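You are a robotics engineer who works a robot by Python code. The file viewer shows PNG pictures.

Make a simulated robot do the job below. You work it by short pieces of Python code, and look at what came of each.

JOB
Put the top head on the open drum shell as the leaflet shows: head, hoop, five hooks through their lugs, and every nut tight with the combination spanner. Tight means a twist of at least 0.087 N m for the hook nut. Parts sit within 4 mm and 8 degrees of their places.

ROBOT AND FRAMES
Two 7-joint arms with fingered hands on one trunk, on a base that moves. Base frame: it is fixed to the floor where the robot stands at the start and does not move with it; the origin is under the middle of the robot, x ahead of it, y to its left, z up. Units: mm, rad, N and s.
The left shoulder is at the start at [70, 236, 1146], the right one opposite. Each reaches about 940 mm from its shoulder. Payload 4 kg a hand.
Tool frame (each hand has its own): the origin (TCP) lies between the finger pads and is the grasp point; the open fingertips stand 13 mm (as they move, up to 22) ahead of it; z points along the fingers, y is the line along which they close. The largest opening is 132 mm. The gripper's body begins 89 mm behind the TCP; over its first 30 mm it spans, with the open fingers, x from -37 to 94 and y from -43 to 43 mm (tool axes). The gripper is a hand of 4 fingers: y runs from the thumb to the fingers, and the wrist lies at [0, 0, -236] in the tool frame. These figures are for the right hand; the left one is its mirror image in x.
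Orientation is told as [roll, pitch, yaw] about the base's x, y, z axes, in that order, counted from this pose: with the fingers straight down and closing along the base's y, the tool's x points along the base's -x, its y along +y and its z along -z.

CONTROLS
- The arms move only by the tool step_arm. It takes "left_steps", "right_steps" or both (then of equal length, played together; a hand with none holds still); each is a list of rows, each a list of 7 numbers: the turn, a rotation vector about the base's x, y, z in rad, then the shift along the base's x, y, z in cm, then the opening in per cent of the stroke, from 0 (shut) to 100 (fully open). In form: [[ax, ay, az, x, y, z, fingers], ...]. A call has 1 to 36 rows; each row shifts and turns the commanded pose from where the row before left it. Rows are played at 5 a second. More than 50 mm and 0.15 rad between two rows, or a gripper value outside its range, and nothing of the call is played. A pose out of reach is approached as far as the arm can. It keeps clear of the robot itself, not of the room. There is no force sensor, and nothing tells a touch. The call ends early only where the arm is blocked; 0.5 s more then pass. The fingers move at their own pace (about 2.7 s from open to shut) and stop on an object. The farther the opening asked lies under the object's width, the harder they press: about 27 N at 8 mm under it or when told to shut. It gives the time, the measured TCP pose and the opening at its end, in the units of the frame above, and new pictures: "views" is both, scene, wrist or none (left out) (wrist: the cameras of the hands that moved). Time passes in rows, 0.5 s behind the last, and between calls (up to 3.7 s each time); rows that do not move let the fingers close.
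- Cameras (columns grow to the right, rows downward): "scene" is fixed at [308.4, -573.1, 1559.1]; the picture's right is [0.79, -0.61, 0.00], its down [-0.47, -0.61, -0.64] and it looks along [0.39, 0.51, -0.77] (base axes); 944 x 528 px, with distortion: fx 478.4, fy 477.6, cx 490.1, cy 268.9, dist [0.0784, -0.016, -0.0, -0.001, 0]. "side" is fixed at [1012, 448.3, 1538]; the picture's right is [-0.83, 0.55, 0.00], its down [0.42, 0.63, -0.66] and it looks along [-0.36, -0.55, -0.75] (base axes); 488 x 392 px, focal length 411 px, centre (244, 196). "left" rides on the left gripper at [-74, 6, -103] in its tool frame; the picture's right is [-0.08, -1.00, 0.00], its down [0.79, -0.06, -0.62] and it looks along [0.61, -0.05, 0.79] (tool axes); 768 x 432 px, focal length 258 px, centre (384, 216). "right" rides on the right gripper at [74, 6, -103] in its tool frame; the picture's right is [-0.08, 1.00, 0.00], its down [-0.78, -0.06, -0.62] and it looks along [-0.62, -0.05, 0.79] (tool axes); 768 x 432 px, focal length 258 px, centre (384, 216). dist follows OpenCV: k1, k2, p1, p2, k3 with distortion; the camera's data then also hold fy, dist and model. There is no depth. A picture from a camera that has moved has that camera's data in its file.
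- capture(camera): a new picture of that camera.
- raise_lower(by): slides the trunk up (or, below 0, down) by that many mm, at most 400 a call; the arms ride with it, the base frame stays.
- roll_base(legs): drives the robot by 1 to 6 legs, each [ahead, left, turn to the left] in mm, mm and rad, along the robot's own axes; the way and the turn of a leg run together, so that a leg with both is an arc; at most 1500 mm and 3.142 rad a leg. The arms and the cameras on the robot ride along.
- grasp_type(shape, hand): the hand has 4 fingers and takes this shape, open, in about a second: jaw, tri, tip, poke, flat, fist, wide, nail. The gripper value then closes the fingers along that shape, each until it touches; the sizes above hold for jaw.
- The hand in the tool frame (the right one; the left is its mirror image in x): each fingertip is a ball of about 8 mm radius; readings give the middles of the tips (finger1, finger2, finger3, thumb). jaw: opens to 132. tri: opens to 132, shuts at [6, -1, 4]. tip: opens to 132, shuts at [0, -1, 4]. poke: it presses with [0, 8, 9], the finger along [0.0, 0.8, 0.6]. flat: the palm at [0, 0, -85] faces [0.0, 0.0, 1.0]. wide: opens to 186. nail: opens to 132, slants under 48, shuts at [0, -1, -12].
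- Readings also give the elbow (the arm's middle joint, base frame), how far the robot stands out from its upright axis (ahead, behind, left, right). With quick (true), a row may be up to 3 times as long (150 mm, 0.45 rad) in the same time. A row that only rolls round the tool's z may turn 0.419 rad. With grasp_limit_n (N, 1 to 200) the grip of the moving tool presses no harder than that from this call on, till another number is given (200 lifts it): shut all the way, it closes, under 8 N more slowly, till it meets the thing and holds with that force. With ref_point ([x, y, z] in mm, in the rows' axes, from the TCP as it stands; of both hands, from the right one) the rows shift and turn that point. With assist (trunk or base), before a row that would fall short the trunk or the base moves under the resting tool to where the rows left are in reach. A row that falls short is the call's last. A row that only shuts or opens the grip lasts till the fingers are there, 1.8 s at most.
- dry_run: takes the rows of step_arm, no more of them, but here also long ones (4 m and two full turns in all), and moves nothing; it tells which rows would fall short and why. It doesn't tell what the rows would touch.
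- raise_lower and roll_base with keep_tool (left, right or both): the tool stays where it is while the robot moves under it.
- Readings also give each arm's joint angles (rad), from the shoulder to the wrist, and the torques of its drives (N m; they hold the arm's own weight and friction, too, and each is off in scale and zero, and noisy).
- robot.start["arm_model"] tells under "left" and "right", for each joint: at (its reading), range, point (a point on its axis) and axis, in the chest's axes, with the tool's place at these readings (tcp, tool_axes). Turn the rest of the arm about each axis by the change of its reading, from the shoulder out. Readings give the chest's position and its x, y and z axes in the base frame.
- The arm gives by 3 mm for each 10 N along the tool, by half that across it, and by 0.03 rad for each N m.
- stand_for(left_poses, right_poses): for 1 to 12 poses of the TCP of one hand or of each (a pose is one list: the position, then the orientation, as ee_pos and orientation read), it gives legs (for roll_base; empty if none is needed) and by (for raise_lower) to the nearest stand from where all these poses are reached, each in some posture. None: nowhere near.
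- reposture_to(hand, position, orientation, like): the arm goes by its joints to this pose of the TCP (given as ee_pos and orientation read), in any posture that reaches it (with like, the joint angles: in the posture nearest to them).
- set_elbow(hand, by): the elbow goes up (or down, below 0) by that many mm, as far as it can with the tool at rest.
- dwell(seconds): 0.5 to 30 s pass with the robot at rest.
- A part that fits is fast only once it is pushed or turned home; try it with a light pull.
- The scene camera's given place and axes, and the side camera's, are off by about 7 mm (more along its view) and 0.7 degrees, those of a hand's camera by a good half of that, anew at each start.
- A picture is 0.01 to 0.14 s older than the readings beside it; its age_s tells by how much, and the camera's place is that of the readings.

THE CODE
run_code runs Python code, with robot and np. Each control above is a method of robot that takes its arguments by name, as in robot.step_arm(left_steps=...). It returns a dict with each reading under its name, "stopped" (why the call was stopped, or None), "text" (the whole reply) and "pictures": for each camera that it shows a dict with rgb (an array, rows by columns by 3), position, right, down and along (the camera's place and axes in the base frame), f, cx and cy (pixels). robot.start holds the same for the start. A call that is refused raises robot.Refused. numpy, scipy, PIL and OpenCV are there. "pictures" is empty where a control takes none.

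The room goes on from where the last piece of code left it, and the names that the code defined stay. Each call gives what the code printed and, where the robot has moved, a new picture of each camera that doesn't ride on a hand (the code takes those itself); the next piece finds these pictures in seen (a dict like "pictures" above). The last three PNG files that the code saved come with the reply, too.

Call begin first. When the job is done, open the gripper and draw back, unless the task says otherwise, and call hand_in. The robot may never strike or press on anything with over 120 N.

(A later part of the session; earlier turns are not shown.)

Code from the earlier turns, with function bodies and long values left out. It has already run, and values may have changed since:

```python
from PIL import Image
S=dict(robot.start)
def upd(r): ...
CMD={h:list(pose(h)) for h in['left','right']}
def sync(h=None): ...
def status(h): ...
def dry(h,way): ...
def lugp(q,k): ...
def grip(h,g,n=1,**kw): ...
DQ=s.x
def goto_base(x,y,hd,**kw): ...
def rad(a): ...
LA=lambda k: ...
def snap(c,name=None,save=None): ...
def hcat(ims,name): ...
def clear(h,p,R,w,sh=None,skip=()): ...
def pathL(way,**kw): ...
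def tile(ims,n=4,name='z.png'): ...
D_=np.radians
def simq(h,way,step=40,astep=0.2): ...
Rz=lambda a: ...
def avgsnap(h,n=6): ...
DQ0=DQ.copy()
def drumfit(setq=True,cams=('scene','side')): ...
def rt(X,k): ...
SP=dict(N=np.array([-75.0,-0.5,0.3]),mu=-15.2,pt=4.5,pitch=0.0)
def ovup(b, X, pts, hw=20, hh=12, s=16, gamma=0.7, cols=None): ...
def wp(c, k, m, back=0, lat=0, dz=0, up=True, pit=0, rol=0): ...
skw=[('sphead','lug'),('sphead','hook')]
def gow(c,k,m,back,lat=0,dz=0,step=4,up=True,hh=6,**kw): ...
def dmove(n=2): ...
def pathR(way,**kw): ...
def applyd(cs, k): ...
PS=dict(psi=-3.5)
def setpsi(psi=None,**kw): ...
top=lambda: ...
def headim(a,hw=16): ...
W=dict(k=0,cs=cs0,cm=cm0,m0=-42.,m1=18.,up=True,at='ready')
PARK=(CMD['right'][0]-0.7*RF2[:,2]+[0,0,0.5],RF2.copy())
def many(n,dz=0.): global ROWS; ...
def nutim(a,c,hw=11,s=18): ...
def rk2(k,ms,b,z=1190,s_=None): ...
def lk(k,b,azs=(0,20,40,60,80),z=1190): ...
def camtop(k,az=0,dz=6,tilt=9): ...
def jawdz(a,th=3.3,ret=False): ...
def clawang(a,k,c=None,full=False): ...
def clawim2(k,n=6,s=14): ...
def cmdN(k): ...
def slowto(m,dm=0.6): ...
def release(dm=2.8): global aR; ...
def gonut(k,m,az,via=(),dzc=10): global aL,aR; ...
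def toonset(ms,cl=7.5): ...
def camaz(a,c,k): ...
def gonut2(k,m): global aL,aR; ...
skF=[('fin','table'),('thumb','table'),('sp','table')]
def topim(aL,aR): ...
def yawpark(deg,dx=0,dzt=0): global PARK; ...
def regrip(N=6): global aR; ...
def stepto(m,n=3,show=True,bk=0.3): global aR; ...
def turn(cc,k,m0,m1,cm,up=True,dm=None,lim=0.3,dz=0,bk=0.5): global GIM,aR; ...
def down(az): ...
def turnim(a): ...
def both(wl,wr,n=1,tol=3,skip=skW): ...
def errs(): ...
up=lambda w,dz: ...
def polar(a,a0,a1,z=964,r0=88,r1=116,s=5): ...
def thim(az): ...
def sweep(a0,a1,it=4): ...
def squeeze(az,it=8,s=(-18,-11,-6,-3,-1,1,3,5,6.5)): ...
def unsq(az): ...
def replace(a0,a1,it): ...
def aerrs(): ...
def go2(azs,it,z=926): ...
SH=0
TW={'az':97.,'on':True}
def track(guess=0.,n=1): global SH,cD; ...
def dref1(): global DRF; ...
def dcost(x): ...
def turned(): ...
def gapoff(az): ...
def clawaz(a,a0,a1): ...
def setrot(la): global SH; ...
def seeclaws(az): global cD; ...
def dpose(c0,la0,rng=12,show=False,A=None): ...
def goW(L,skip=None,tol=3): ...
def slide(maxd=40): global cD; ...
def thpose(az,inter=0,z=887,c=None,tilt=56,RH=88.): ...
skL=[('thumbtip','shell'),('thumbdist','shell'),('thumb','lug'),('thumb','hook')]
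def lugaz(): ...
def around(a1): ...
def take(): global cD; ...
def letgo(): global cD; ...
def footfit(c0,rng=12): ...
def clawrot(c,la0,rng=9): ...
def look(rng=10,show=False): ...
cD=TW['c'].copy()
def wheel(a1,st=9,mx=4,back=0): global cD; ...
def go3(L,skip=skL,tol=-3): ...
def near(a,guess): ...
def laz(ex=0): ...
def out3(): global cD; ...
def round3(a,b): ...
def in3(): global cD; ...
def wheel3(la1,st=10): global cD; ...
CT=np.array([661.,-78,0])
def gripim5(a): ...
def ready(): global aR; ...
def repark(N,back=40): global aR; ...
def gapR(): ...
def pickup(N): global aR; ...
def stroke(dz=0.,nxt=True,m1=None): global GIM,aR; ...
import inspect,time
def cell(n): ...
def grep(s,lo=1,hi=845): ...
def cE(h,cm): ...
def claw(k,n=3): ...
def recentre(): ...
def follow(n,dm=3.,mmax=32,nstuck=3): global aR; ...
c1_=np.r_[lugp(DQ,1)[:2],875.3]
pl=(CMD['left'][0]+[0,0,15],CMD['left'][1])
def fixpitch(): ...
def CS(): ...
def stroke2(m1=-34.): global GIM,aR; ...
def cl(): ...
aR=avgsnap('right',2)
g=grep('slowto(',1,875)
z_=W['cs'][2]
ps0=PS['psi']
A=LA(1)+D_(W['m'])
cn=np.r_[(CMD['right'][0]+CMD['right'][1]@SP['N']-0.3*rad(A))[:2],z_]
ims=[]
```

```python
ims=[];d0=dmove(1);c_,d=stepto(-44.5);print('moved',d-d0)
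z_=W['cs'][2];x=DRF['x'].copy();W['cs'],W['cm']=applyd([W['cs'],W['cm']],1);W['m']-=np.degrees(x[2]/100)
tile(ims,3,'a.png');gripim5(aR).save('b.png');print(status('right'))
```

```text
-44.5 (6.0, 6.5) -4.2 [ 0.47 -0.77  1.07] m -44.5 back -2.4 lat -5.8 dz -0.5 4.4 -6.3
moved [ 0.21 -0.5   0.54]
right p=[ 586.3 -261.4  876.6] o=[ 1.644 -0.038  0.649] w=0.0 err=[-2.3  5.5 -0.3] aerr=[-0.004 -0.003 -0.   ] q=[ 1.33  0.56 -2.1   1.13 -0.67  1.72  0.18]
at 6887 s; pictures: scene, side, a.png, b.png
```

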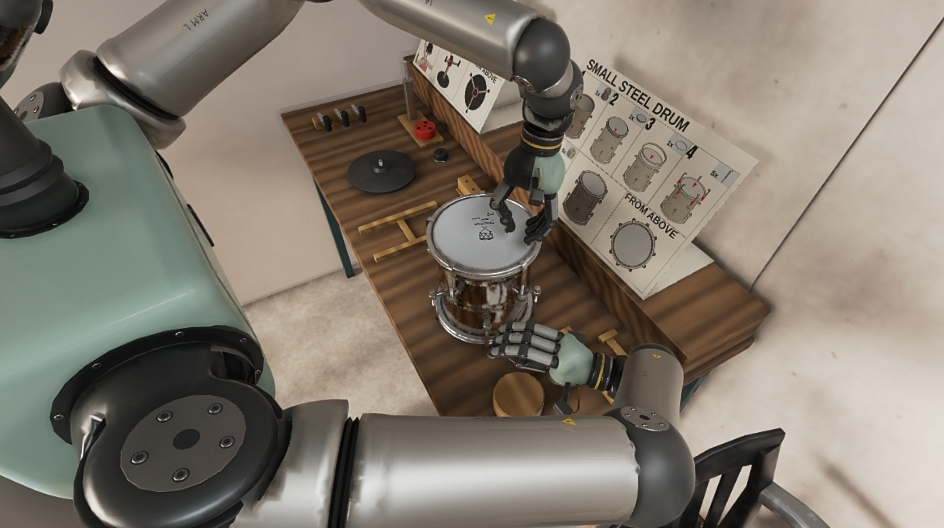

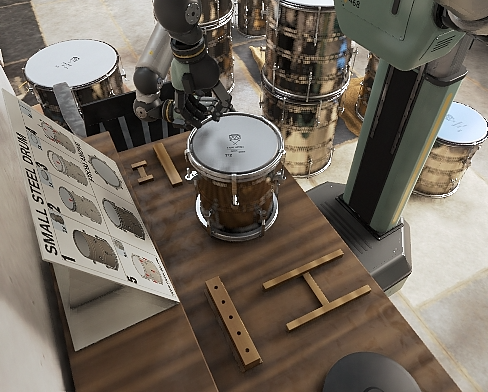

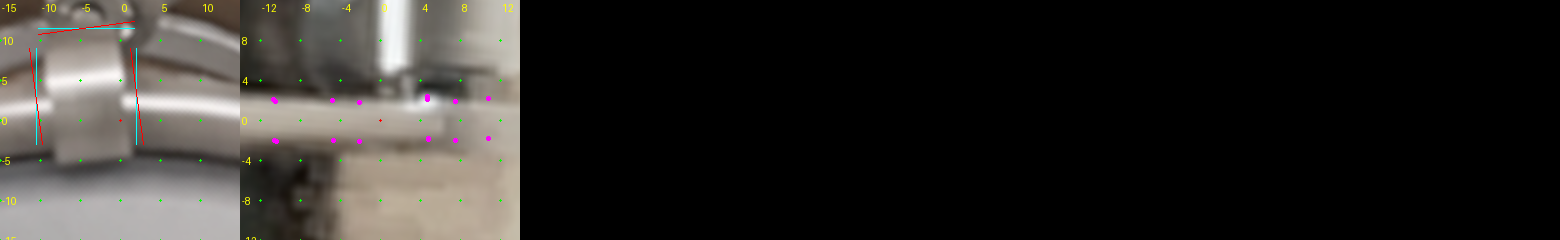

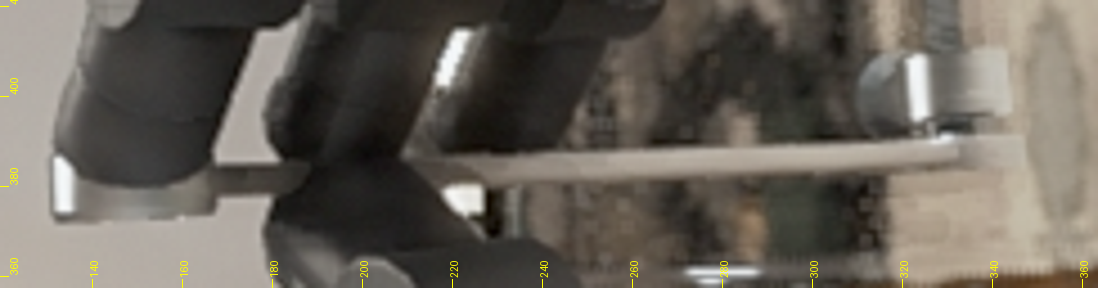

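```python
z_=W['cs'][2];ps0=PS['psi'];setpsi(-7.4);W['m']+=-7.4-ps0;A=LA(1)+D_(W['m']);W['cs']=np.r_[(CMD['right'][0]+CMD['right'][1]@SP['N']-0.3*rad(A))[:2],z_]
ims=release(dm=2.8);assert W['at']=='off'
t,x,im=clawim2(1,5);print(t,x);hcat([im,ims[1]],'a.png')
c1_=np.r_[lugp(DQ,1)[:2],875.3];pathR([wp(W['cs'],1,W['m'],35),wp(c1_,1,-62,55),wp(c1_,1,-80,85)],step=20,quiet=True,skip=skw,tol=3);gripim5(avgsnap('right',2)).save('b.png');print(gapR())
pathL([(CMD['left'][0]+[0,0,25],CMD['left'][1]),pl],quiet=True)
goto_base(17.5,-53.6,-0.205,keep_tool='both');print(status('right'));print(status('left'))
```

```text
2.3 0.6; 4.5 2.4; wedged
2.3 0.0; 4.5 0.0; 7 0.0; 10 0.0; 15.5 0.1; released True m -52.0 claw (5.0, 5.25) -1.8 [-0.3, -6.6, 3.7]
(5.0, 5.5) -1.8
REFUSED clearance (2.8, 'wrist', 'chair', 2)
Traceback (most recent call last):
  File "code881", line 4, in <module>
    c1_=np.r_[lugp(DQ,1)[:2],875.3];pathR([wp(W['cs'],1,W['m'],35),wp(c1_,1,-62,55),wp(c1_,1,-80,85)],step=20,quiet=True,skip=skw,tol=3);gripim5(avgsnap('right',2)).save('b.png');print(gapR())
                                    ~~~~~^^^^^^^^^^^^^^^^^^^^^^^^^^^^^^^^^^^^^^^^^^^^^^^^^^^^^^^^^^^^^^^^^^^^^^^^^^^^^^^^^^^^^^^^^^^^^^^
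  File "code588", line 7, in pathR
    return path('right',way,**kw)
  File "code63", line 67, in path
    if c[0]<tol:print('REFUSED clearance',c);raise Stop()
                                             ^^^^^^^^^^^^
Stop
at 6895 s; pictures: scene, side, a.png
```

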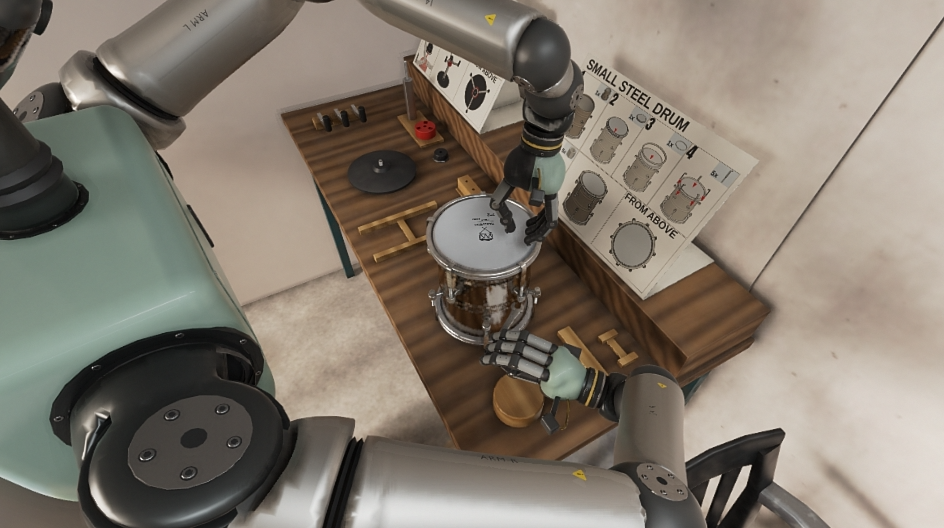

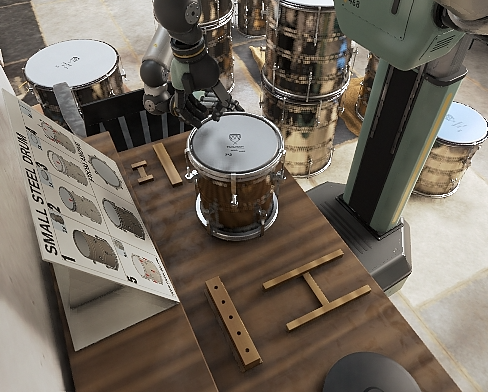

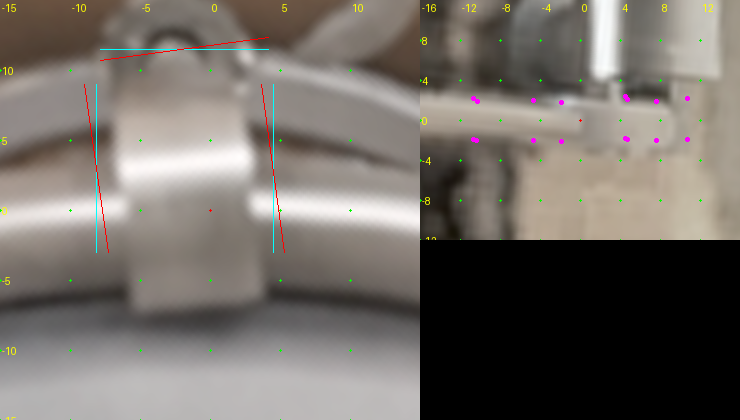

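```python
w=[wp(c1_,1,-60,21),wp(c1_,1,-72,23),wp(c1_,1,-86,28),wp(c1_,1,-88,85)];print([clear('right',*p,0,skip=skw) for p in w],simq('right',w),dry('right',w)[:50])
pathR(w,step=20,quiet=True,skip=skw,tol=3);gripim5(avgsnap('right',2)).save('b.png');print(gapR())
pathL([(CMD['left'][0]+[0,0,25],CMD['left'][1]),pl],quiet=True)
goto_base(17.5,-53.6,-0.205,keep_tool='both');print(status('right'));print(status('left'))
w=[(PARK[0]+[-70,-120,130],PARK[1]),(PARK[0]+[-15,0,80],PARK[1]),(PARK[0]+[0,0,14],PARK[1])];d_=dry('right',w);print(d_[:60],simq('right',w));assert d_.startswith('every')
pathR(w,step=25,quiet=True,skip=skw+skF,tol=2);ims=[gripim5(snap('right'))];tile(ims,1,'a.png');print(status('right'))
```

```text
[(16.6, 'wrist', 'chair'), (15.6, 'sphead', 'shell'), (11.5, 'sphead', 'shell'), (38.3, 'sphead', 'shell')] ((0.51, 4, 6), (31, 'chair', 13), array([ 0.18,  1.07, -0.96,  2.  , -0.28,  0.74,  0.52])) every row is in reach
right fingertips at the last
11.7
hand-hand (155.7, 'fintip', 'sphead')
base None [21.2, -53.3, -0.199] [[613.9, -93.9, 1030.4], [483.6, -191.7, 876.9]]
right p=[ 483.6 -191.7  876.9] o=[ 1.647 -0.041 -0.058] w=0.0 err=[0. 0. 0.] aerr=[0. 0. 0.] q=[ 0.72  0.79 -1.17  1.47 -0.58  1.03  0.51]
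left p=[ 613.9  -93.9 1030.4] o=[-0.003 -0.065 -2.972] w=16.7 err=[0. 0. 0.] aerr=[0. 0. 0.] q=[ 2.22  0.14 -2.26  1.39 -1.11  0.8   1.57]
every row is in reach
right fingertips at the last pose, as  ((0.44, 2, 11), (41, 'slab', 24), array([ 0.15,  0.03, -1.15,  1.26,  0.15,  0.34,  0.19]))
right p=[492.2 128.9 754.5] o=[ 1.658 -0.002 -0.759] w=0.0 err=[ 0.4 -0.5 -0.8] aerr=[-0.001 -0.001 -0.002] q=[ 0.13  0.04 -1.14  1.28  0.14  0.34  0.17]
at 6909 s; pictures: scene, side, b.png, a.png
```

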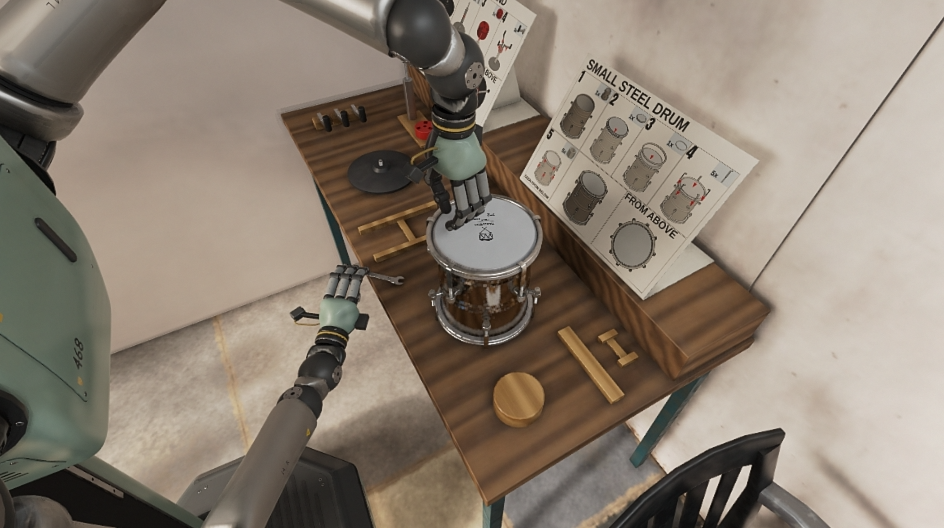

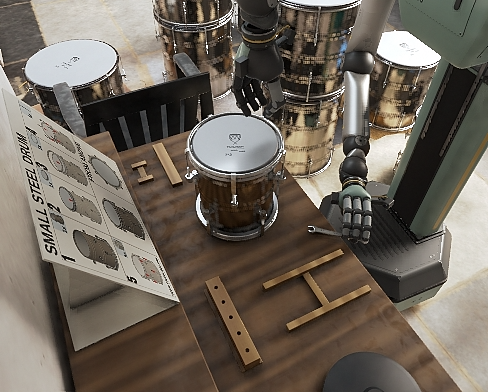

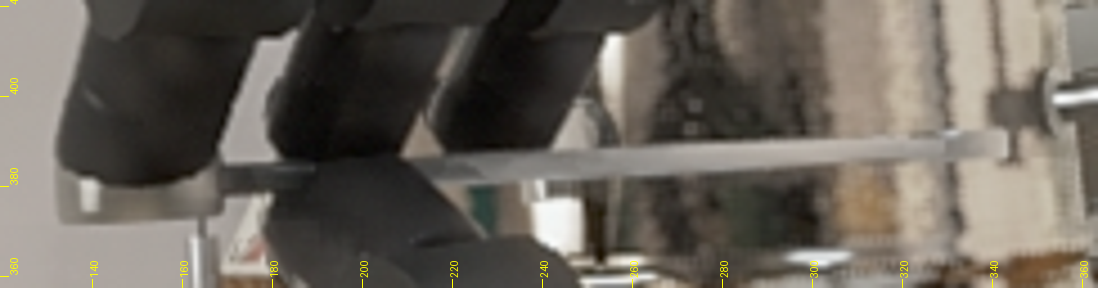

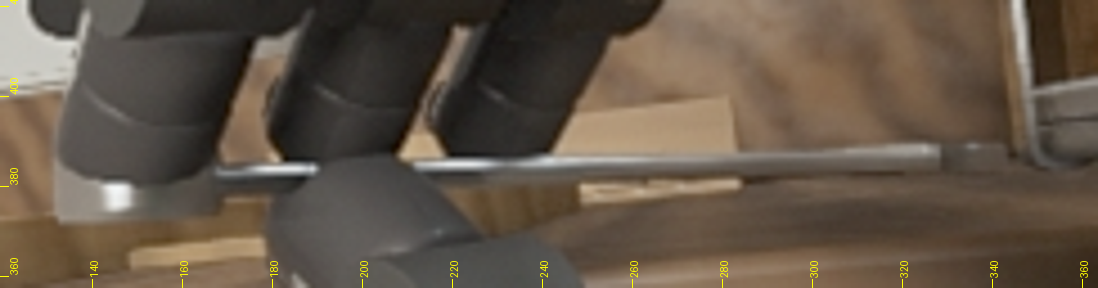

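```python
yawpark(4.0);pathR([(PARK[0]+[0,0,14],PARK[1]),(PARK[0]+[0,0,1.3],PARK[1])],step=3,astep=0.04,quiet=True,skip=skF,tol=0,hh=5);grip('right',7,3,grasp_limit_n=6);i0=gripim5(avgsnap('right',2))
yawpark(-3.6);pathR([(PARK[0]+[0,0,1.3],PARK[1],7)],step=3,astep=0.03,quiet=True,skip=skF,tol=0,hh=5);grip('right',11,2);aP=avgsnap('right',2);tile([i0,gripim5(aP)],1,'a.png');print(S['right_fingertips'])
print(TW,cD,CT,SH,DQ,np.degrees(DQ0[4]),np.degrees(LA(0)))
```

```text
[[22.8, 16.0, 4.6], [-0.2, 15.2, 4.9], [-23.4, 14.9, 6.4], [0.4, -16.9, 3.5]]
{'az': np.float64(78.4), 'on': True, 'la': 38.2, 'off': 0.0, 'c': array([660.231, -84.946,   0.   ]), 'sg': -1, 'p': 180, 'aL': np.float64(50.7), 'aR': np.float64(266.7), 'both': True} [660.377 -84.897   0.   ] [661. -78.   0.] 2 [ 670.33  -103.252  890.1    106.2      3.459  960.441   87.77 ] 168.79196460201354 198.1945488608056
at 6915 s; pictures: scene, side, a.png
```

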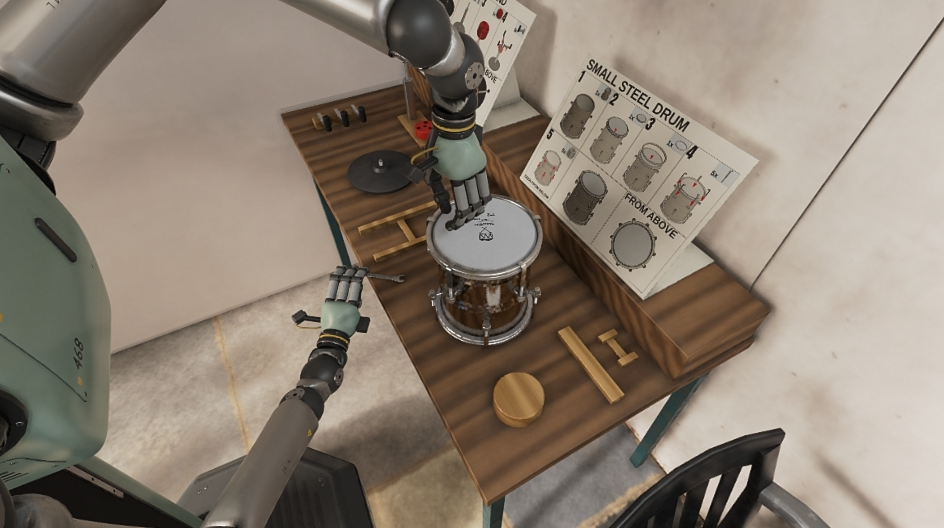

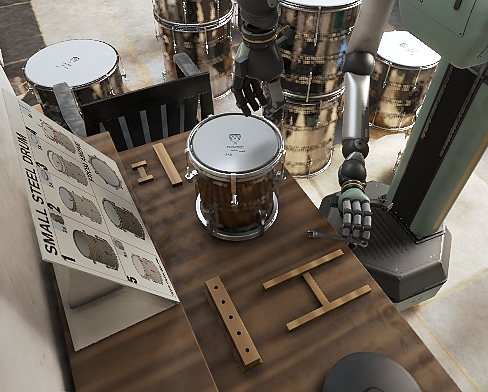

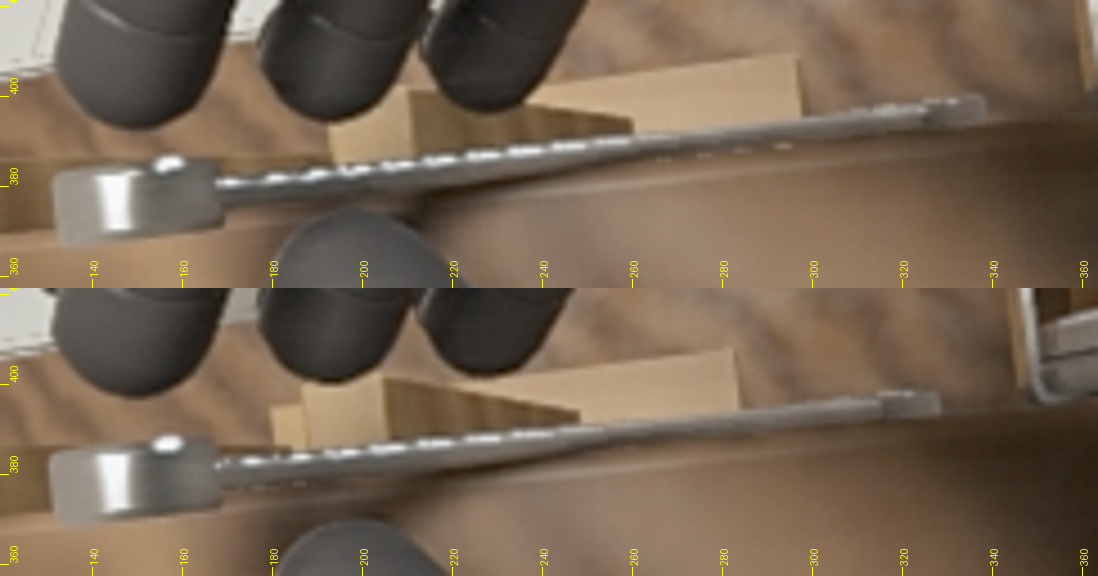

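```python
HOLD=False;vP=np.r_[PARK[1][:2,2],0];vP/=np.linalg.norm(vP);PARKB=list(S['robot x, y, heading'])
pathR([(PARK[0]+[0,0,1]-50*vP,PARK[1])],step=10,quiet=True,skip=skF,tol=0)
w=[(PARK[0]-50*vP+[0,-30,160],PARK[1],25),(np.array([430,-150,1060.]),PARK[1],25)];d_=dry('right',w);print(d_[:60],simq('right',w));assert d_.startswith('every')
pathR(w,step=45,quiet=True);pathL([(np.array([575,-46,1050.]),CMD['left'][1])],quiet=True)
goto_base(140,-60,-0.14);r=upd(robot.raise_lower(by=1263-S['chest position'][2],keep_tool='both'));sync();print(r['stopped'],S['chest position']);print(status('left'));print(status('right'))
TW.update(sg=1,la=float(np.degrees(LA(0))-144),aL=41.,aR=257.,both=True);cD=np.r_[DQ[0],DQ[1]-2,0];CT=np.array([659.,-72,0]);la_=TW['la'];print(look(),la_);cD=TW['c'].copy()
def entry(az):p,R=thpose(az,-42);return [(p+[0,0,110]+20*rad(D_(az)),R,85),(p+[0,0,40]+20*rad(D_(az)),R,85),(p,R,85)]
for h,az in(('left',41),('right',257)):
    w=entry(az)+[thpose(az,-2),thpose(az+20,-2,c=(cD+CT)/2),thpose(az+40,-2,c=CT)];print(h,dry(h,w)[:160],simq(h,w),[clear(h,*p[:2],112,skip=[]) for p in w[:3]])
```

```text
every row is in reach
right fingertips at the last pose, as  ((0.0, 4, 11), (3, 'stack', 6), array([ 0.13,  1.06, -0.72,  2.51,  0.05, -0.09,  0.82]))
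hand-hand (96.2, 'cam', 'fintip')
base None [143.1, -59.7, -0.139] [[693.2, -19.6, 1048.5], [553.7, -133.8, 1061.4]]
None [144.3, -60.1, 1262.4]
left p=[ 692.7  -20.1 1048.1] o=[-0.002 -0.067 -2.913] w=16.7 err=[0. 0. 0.] aerr=[0. 0. 0.] q=[ 2.21  0.33 -2.22  1.68 -1.08  0.61  1.66]
right p=[ 552.3 -134.3 1061.1] o=[ 1.661  0.    -0.696] w=32.1 err=[0. 0. 0.] aerr=[0. 0. 0.] q=[-0.27 -0.13  0.28  2.37 -1.33 -0.07  0.47]
code822:7: RuntimeWarning: invalid value encountered in scalar divide
  d=(np.arange(360)*0.2-la0+36)%72-36;i=np.where(np.abs(d)<rng,T,0).argmax();return la0+d[i],T[i]/np.median(T)
([670.2, -103.1], 72.0, nan) 54.19454886080561
left every row is in reach
left fingertips at the last pose, as now bent (base frame): [[645.0, -16.0, 955.0], [667.0, -20.0, 955.0], [690.0, -23.0, 955.0], [670.0,  ((0.1, 3, 7), (21, 'hook3', 24), array([ 1.55,  1.01, -1.97,  1.76, -0.44,  0.61,  0.93])) [(52.6, 'thumbtip', 'hook3'), (44.8, 'thumbtip', 'hook3'), (22.4, 'fintip', 'shell')]
right every row is in reach
right fingertips at the last pose, as now bent (base frame): [[661.0, -124.0, 962.0], [681.0, -113.0, 962.0], [701.0, -102.0, 962.0], [694 ((0.18, 4, 0), (6, 'hoop', 24), array([ 1.51,  0.24, -1.9 ,  0.89, -1.11,  1.13,  0.19])) [(54.5, 'thumbtip', 'hook1'), (46.9, 'thumbtip', 'hook1'), (22.4, 'fintip', 'shell')]
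at 6926 s; pictures: scene, side
```

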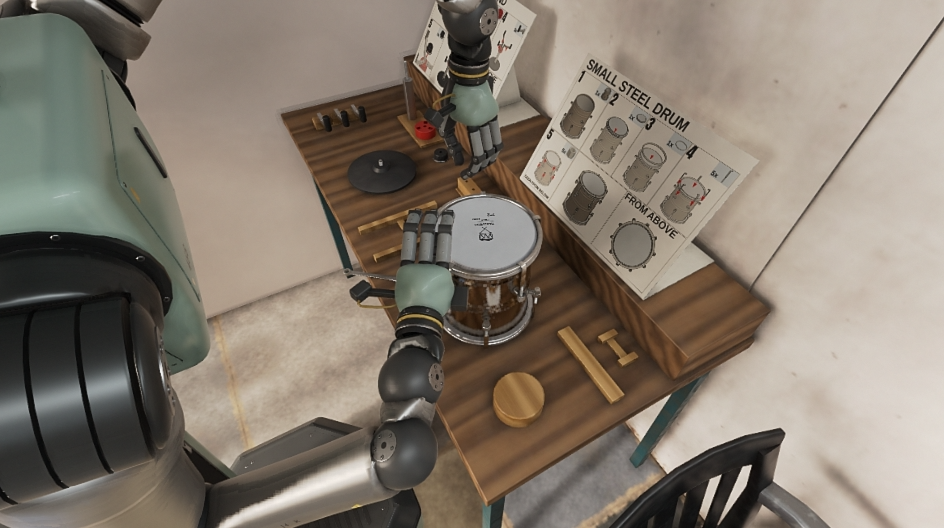

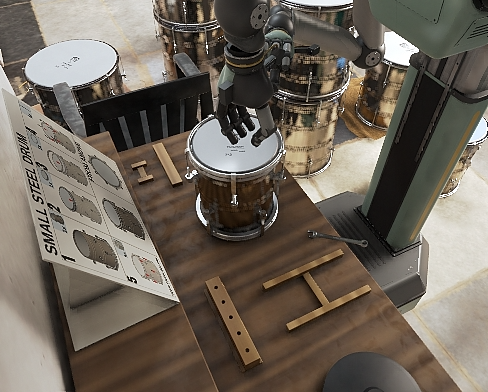

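```python
wl=entry(41);wr=entry(257);print(simq('left',wl),simq('right',wr))
pathL(wl[:1],quiet=True);pathR(wr[:1],quiet=True);both(wl[1:],wr[1:],3,skip=[]);upd(robot.dwell(seconds=1.0));print(S['left_fingertips'][3],S['right_fingertips'][3],look(),status('right'))
la_=TW['la'];TW['la']=54.2;setrot(54.2);DQ[:2]=TW['c'][:2]+[0,2]
def in3b(la):
    global cD
    cD=TW['c'].copy();TW['la']=la;a,b=laz(4.5);go3([(a,b,i,cD) for i in(-42,-32,-22,-12,-6,-2)],skip=skL[:2],tol=1.5);TW.update(aL=a,aR=b,both=True);print('in',a,b,look())
in3b(54.2)
if abs(TW['la']-54.2)<4:wheel3(91.5);out3()
print(TW)
```

```text
((0.1, 3, 7), (58, 'hook3', 24), array([ 1.58,  0.25, -2.45,  0.7 , -0.17,  1.63,  0.72])) ((0.18, 4, 0), (61, 'hook1', 24), array([ 0.83,  0.89, -0.95,  1.79, -0.96,  0.27,  0.8 ]))
hand-hand (112.0, 'findist', 'fintip')
[-1.0, -65.9, 3.8] [-0.6, -65.1, 4.1] ([670.0, -103.2], 54.4, 7.1) right p=[ 649.1 -205.8  943.2] o=[ 0.983  0.    -0.228] w=111.3 err=[ 2.5  1.3 -0.3] aerr=[ 0.005 -0.001 -0.001] q=[ 0.66  0.79 -0.66  1.78 -1.16  0.17  0.73]
in 40.2 256.2 ([670.2, -103.1], 54.4, 5.0)
57.4 273.4 ([669.9, -96.1], 64.4, 4.7) lag 2.5 off [1.9 0.4]
67.4 283.4 ([667.5, -89.3], 75.4, 6.3) lag 1.5 off [0.4 0.3]
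foot fits differ [[677.3, -53.6], [667.2, -82.2]]
78.4 294.4 ([667.2, -82.2], 86.8, 5.8) lag 1.1 off [2.5 0.6]
84.5 300.5 ([666.7, -79.4], 93.2, 5.6) lag 0.8 off [1.4 0.1]
free ([666.3, -79.1], 93.6, 6.2)
{'az': np.float64(78.4), 'on': True, 'la': np.float64(93.6), 'off': 0.0, 'c': array([666.326, -81.089,   0.   ]), 'sg': 1, 'p': 180, 'aL': np.float64(80.9), 'aR': np.float64(296.9), 'both': True}
at 6950 s; pictures: scene, side
```

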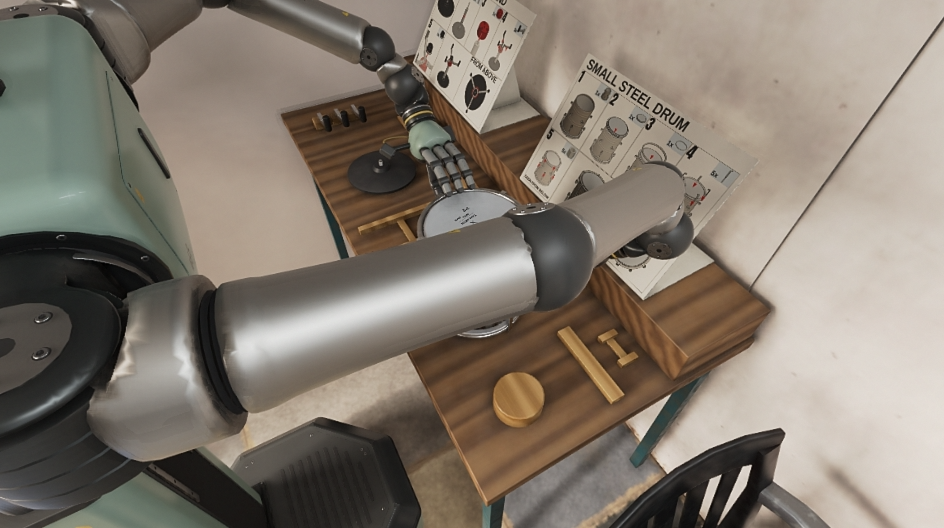

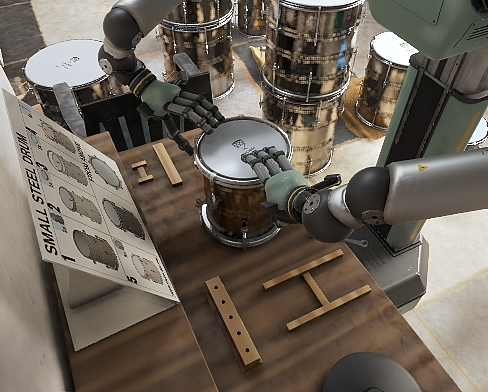

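```python
la_=float(TW['la']);round3(near(la_-14,80),near(la_-14,224));print(look());DQ[:2]=TW['c'][:2]+[0,2];in3b(la_);assert abs(TW['la']-la_)<4
wheel3(132.5);out3();la_=float(TW['la'])
round3(near(la_-14,48),near(la_-14,264));print(look());in3b(la_);assert abs(TW['la']-la_)<4
wheel3(la_+29); out3(); print(TW, SH)
```

```text
([666.1, -79.1], 92.2, 5.6)
in 79.6 223.6 ([666.6, -79.3], 93.2, 4.8)
96.2 240.2 ([661.6, -77.4], 104.0, 4.4) lag 1.7 off [-0.6 -3.5]
107.0 251.0 ([658.3, -75.8], 114.4, 4.4) lag 2.1 off [-1.  -4.9]
117.4 261.4 ([658.8, -74.5], 123.8, 3.9) lag 3.1 off [-0.2 -4.5]
125.5 269.5 ([659.9, -74.2], 133.0, 3.8) lag 2.0 off [ 0.9 -4.2]
free ([659.9, -74.2], 133.4, 6.1)
([659.8, -74.2], 132.8, 7.2)
in 47.400000000000006 263.4 ([659.8, -74.2], 131.4, 5.2)
62.4 278.4 ([659.8, -69.3], 141.0, 4.7) lag 2.9 off [0.8 0.7]
72.0 288.0 ([660.9, -68.4], 151.0, 4.8) lag 2.5 off [1.9 1.6]
foot fits differ [[670.6, -73.9], [661.0, -67.1]]
82.0 298.0 ([661.0, -67.1], 161.6, 4.8) lag 1.9 off [2.  2.9]
foot fits differ [[659.1, -89.8], [661.1, -67.0]]
foot fits differ [[672.9, -14.6], [660.8, -66.8]]
free ([660.8, -66.8], 165.4, 4.0)
{'az': np.float64(78.4), 'on': True, 'la': np.float64(165.4), 'off': 0.0, 'c': array([660.807, -68.76 ,   0.   ]), 'sg': 1, 'p': 180, 'aL': np.float64(77.30000000000001), 'aR': np.float64(293.3), 'both': True} 0
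at 6982 s; pictures: scene, side
```

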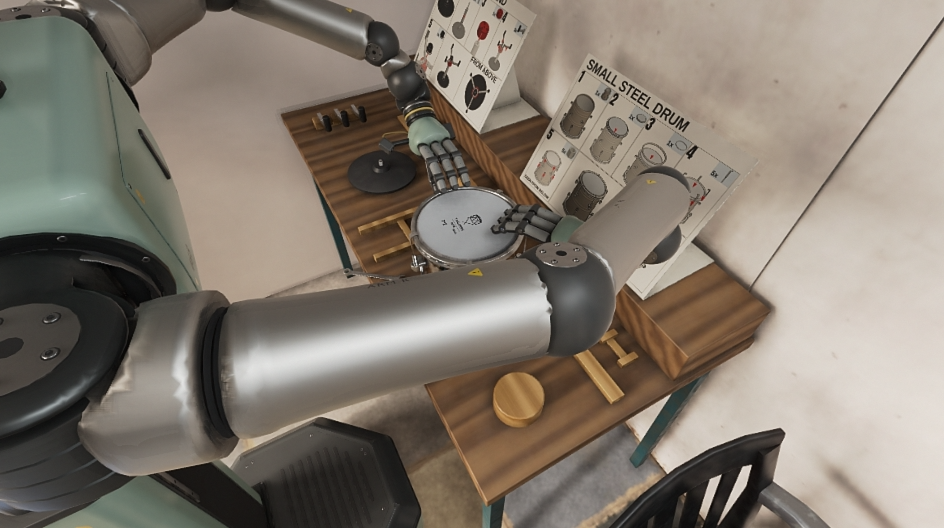

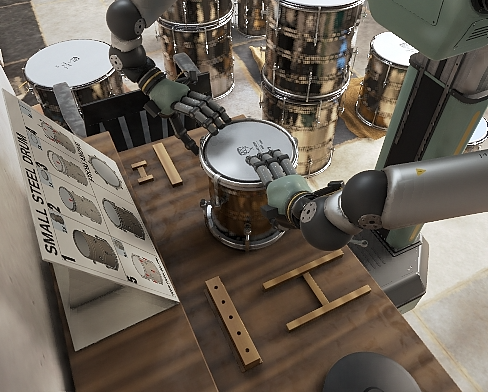

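```python
round3(55,270)
wl=entry(55)[::-1];wr=entry(270)[::-1];both(wl[1:],wr[1:],3,skip=[])
wl=[(np.array([690,-20,1050.]),down(5),12)];wr=[(np.array([552,-170,1060.]),Rz(0.167)@PARK[1],12)];print(dry('left',wl)[:40],dry('right',wr)[:40],simq('left',wl),simq('right',wr))
pathR(wr,quiet=True);pathL(wl,quiet=True);r=upd(robot.raise_lower(by=-62,keep_tool='both'));sync();print(r['stopped'],S['chest position'])
goto_base(17.5,-53.6,-0.205);print(status('left'));print(status('right'))
setrot(163.);DQ[:2]=[660.8,-66.8];print(footfit(np.r_[DQ[:2],0]));drumfit(setq=False);print(DQ[:2]-DQ0[:2],np.degrees(DQ[4]-DQ0[4]))
a0=robot.start['pictures']['scene'];a1=avgsnap('scene',2);hcat([Image.fromarray(a['rgb']).crop((330,140,690,420)).resize((720,560),Image.LANCZOS) for a in(a0,a1)],'a.png')
```

```text
every row is in reach
left fingertips at every row is in reach
right fingertips a ((0.32, 5, 5), (148, 'hoop', 24), array([ 2.19,  0.36, -2.15,  1.73, -1.15,  0.51,  1.54])) ((0.18, 4, 4), (126, 'hook1', 24), array([ 0.21,  1.21, -0.92,  2.33,  0.16,  0.25,  0.84]))
hand-hand (129.0, 'fin', 'fintip')
None [144.6, -61.0, 1199.1]
base None [14.2, -54.8, -0.203] [[563.1, -48.6, 1050.3], [419.4, -190.4, 1061.1]]
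left p=[ 563.1  -48.6 1050.3] o=[-0.001  0.005 -3.116] w=16.1 err=[0. 0. 0.] aerr=[0. 0. 0.] q=[ 2.24  0.38 -2.03  1.69 -1.32  0.59  1.47]
right p=[ 419.4 -190.4 1061.1] o=[ 1.658  0.    -0.648] w=15.9 err=[0. 0. 0.] aerr=[0. 0. 0.] q=[ 0.34  1.3  -0.91  2.46  0.16  0.15  0.98]
(array([660.891, -67.207,   0.   ]), [[660.6, -67.0], [661.1, -67.2]])
drum shift [ 4.5 -5.4] deg -4.92 cost 3.749 [array([ 4.1, -5.3, -6.4]), array([ 4.8, -4.8, -9.3])]
[ 5.1 -4.2] -5.7919646020135085
at 6995 s; pictures: scene, side, a.png
```

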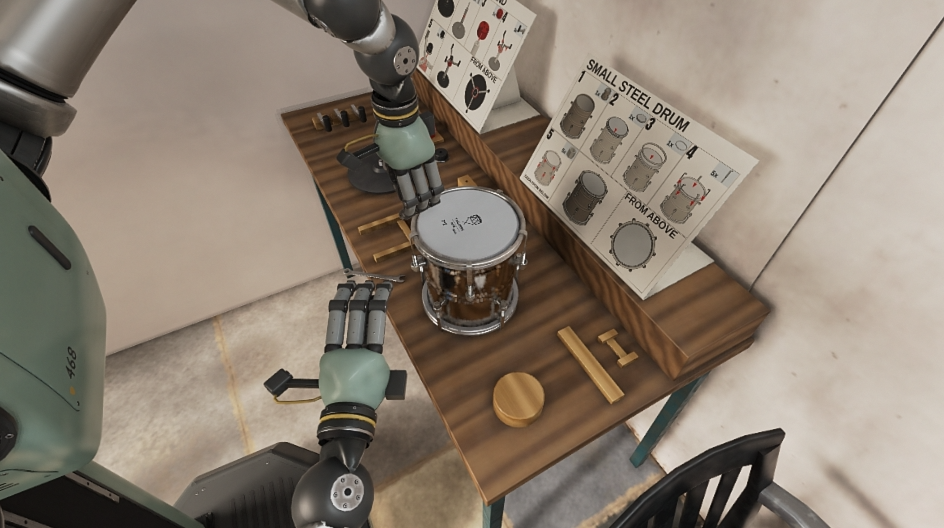

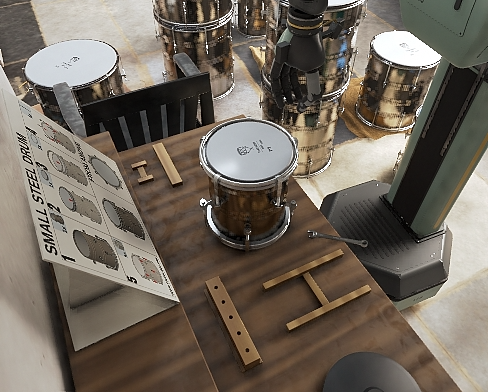

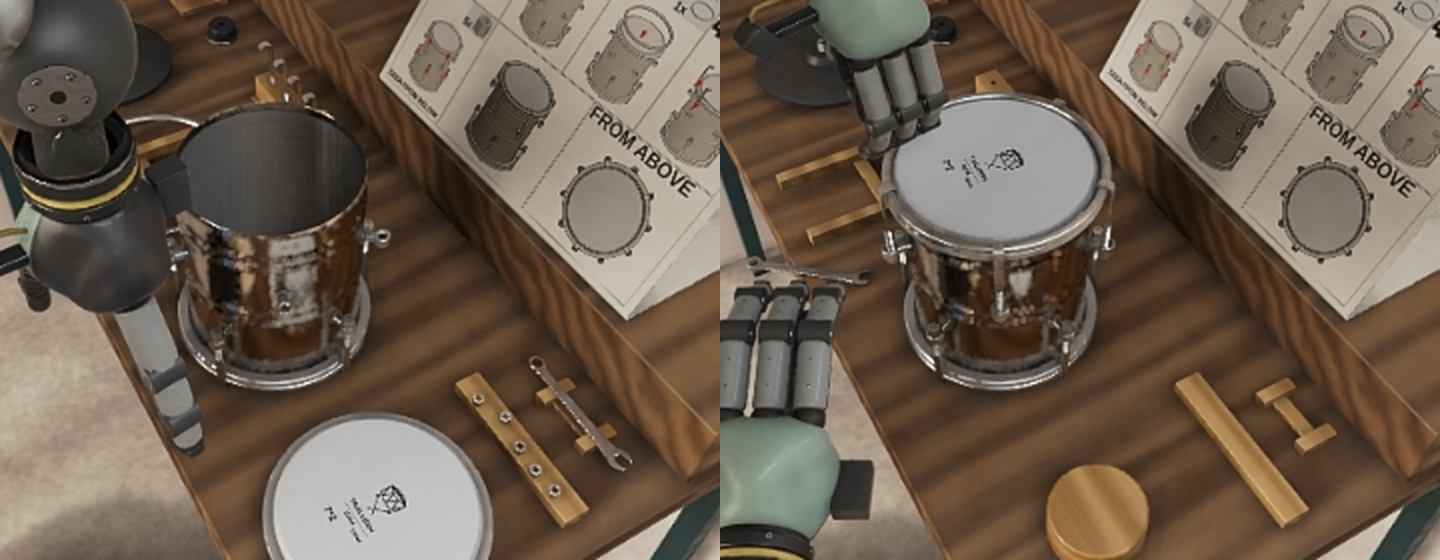

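```python
DQ[:2]=[660.6,-67.4];DQ[4]=DQ0[4]-D_(5.0);p_,R_=camtop(0,10,dz=20);pathL([(p_+[0,0,25],R_,12),(p_,R_,12)],quiet=True);upd(robot.dwell(seconds=0.5));t,x,im=clawim2(0);print(t,x);im.save('b.png')
w=[(PARK[0]-50*vP+[-10,-40,170],PARK[1],12),(PARK[0]+[0,0,1]-50*vP,PARK[1],12),(PARK[0]+[0,0,1]-25*vP,PARK[1],12)];d_=dry('right',w);print(d_[:60],simq('right',w));assert d_.startswith('every')
pathR(w,step=40,quiet=True,skip=skF,tol=2,hh=5);pathR([(PARK[0]+[0,0,1],PARK[1],12)],step=6,quiet=True,skip=skF,tol=0,hh=5);upd(robot.dwell(seconds=0.5));aR=avgsnap('right',3);tile([gripim5(aP),gripim5(aR)],1,'a.png');print(status('right'))
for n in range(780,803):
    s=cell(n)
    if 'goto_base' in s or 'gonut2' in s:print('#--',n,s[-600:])
```

```text
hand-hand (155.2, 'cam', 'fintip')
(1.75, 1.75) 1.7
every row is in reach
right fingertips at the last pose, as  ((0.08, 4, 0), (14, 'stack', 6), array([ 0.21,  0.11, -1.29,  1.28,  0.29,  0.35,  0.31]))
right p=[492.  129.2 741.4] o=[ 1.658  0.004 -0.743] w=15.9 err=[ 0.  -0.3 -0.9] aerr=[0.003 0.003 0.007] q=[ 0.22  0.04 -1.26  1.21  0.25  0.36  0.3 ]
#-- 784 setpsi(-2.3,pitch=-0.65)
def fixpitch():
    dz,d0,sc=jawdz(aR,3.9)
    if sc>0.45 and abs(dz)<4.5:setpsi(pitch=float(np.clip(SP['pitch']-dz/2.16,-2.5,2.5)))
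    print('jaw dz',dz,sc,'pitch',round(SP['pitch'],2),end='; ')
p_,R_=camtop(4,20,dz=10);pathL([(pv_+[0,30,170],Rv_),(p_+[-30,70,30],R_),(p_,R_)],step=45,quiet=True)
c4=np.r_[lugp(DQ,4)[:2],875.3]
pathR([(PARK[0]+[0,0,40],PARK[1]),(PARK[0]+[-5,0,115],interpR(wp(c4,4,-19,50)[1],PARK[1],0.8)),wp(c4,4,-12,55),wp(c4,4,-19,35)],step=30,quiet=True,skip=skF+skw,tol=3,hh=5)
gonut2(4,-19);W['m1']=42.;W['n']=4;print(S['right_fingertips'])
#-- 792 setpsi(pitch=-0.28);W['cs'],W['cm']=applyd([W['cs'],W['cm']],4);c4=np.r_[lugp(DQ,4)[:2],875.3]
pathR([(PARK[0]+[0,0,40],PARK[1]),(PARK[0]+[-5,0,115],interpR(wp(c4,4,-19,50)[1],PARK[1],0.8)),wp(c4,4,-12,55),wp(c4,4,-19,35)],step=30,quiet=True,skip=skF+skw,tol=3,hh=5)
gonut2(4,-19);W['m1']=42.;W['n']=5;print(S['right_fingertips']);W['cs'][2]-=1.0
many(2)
at 7003 s; pictures: scene, side, b.png, a.png
```

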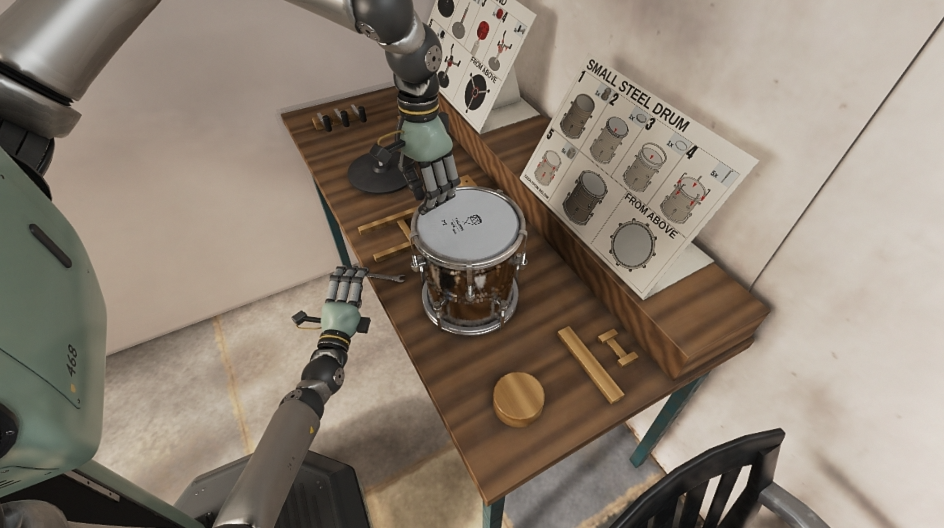

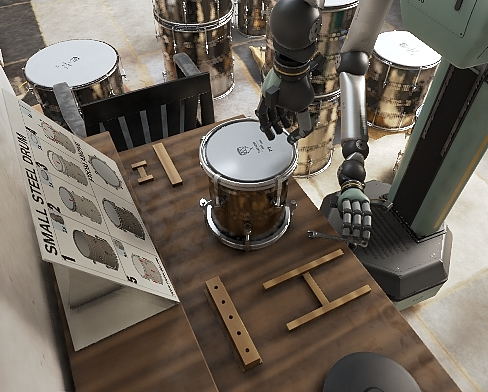

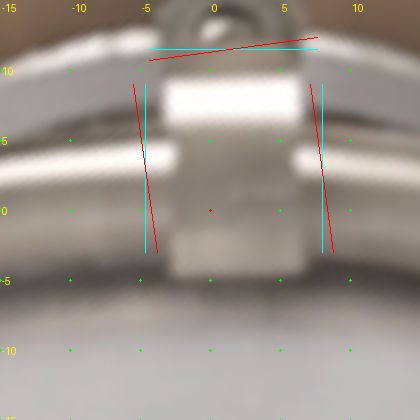

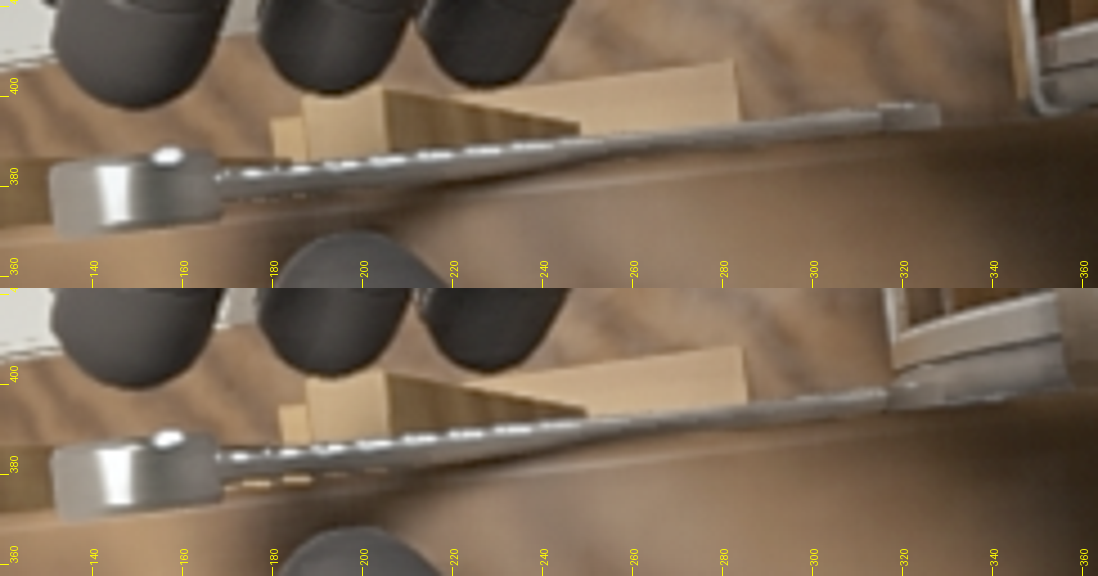

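```python
DQ[:2]=[659.3,-66.5];DQ[4]-=D_(1.2)
yawpark(0.8,0.2);pathR([(PARK[0]+[0,0,1.3],PARK[1],7)],step=3,quiet=True,skip=skF,tol=0,hh=5);grip('right',7,2,grasp_limit_n=6)
i1=pickup(6);HOLD=True;setpsi(-3.0,pitch=0.6);assert gapR()>15.5
c0_=np.r_[lugp(DQ,0)[:2],875.3];w=[(PARK[0]+[-15,0,70],PARK[1]),wp(c0_,0,-15,55,0,-10),wp(c0_,0,0,32,0,-10)];print(dry('right',w)[:50],simq('right',w))
pathR(w,step=25,quiet=True,skip=skw+skF,tol=2);ims=[]
for m in(0,18):
    pathR([wp(c0_,0,m,32,0,-10)],step=20,skip=skw,tol=6,quiet=True);aR=avgsnap('right',5);print(m,round(camaz(aR,c0_,0)%360,1));ims.append(ovup(aR,c0_,np.zeros((0,3)),13,9,20))
tile([i1,hcat(ims,'b.png') or Image.open('b.png')],1,'a.png')
```

```text
[[23.1, 6.8, 5.8], [-0.4, 7.7, 5.0], [-23.4, 7.6, 4.4], [0.1, -10.7, 4.0]]
gap 18.4
every row is in reach
right fingertips at the last ((0.5, 2, 0), (51, 'slab', 24), array([ 0.37,  0.55, -1.26,  1.86,  0.01,  0.21,  0.51]))
0 17.3
18 35.4
at 7011 s; pictures: scene, side, b.png, a.png
```

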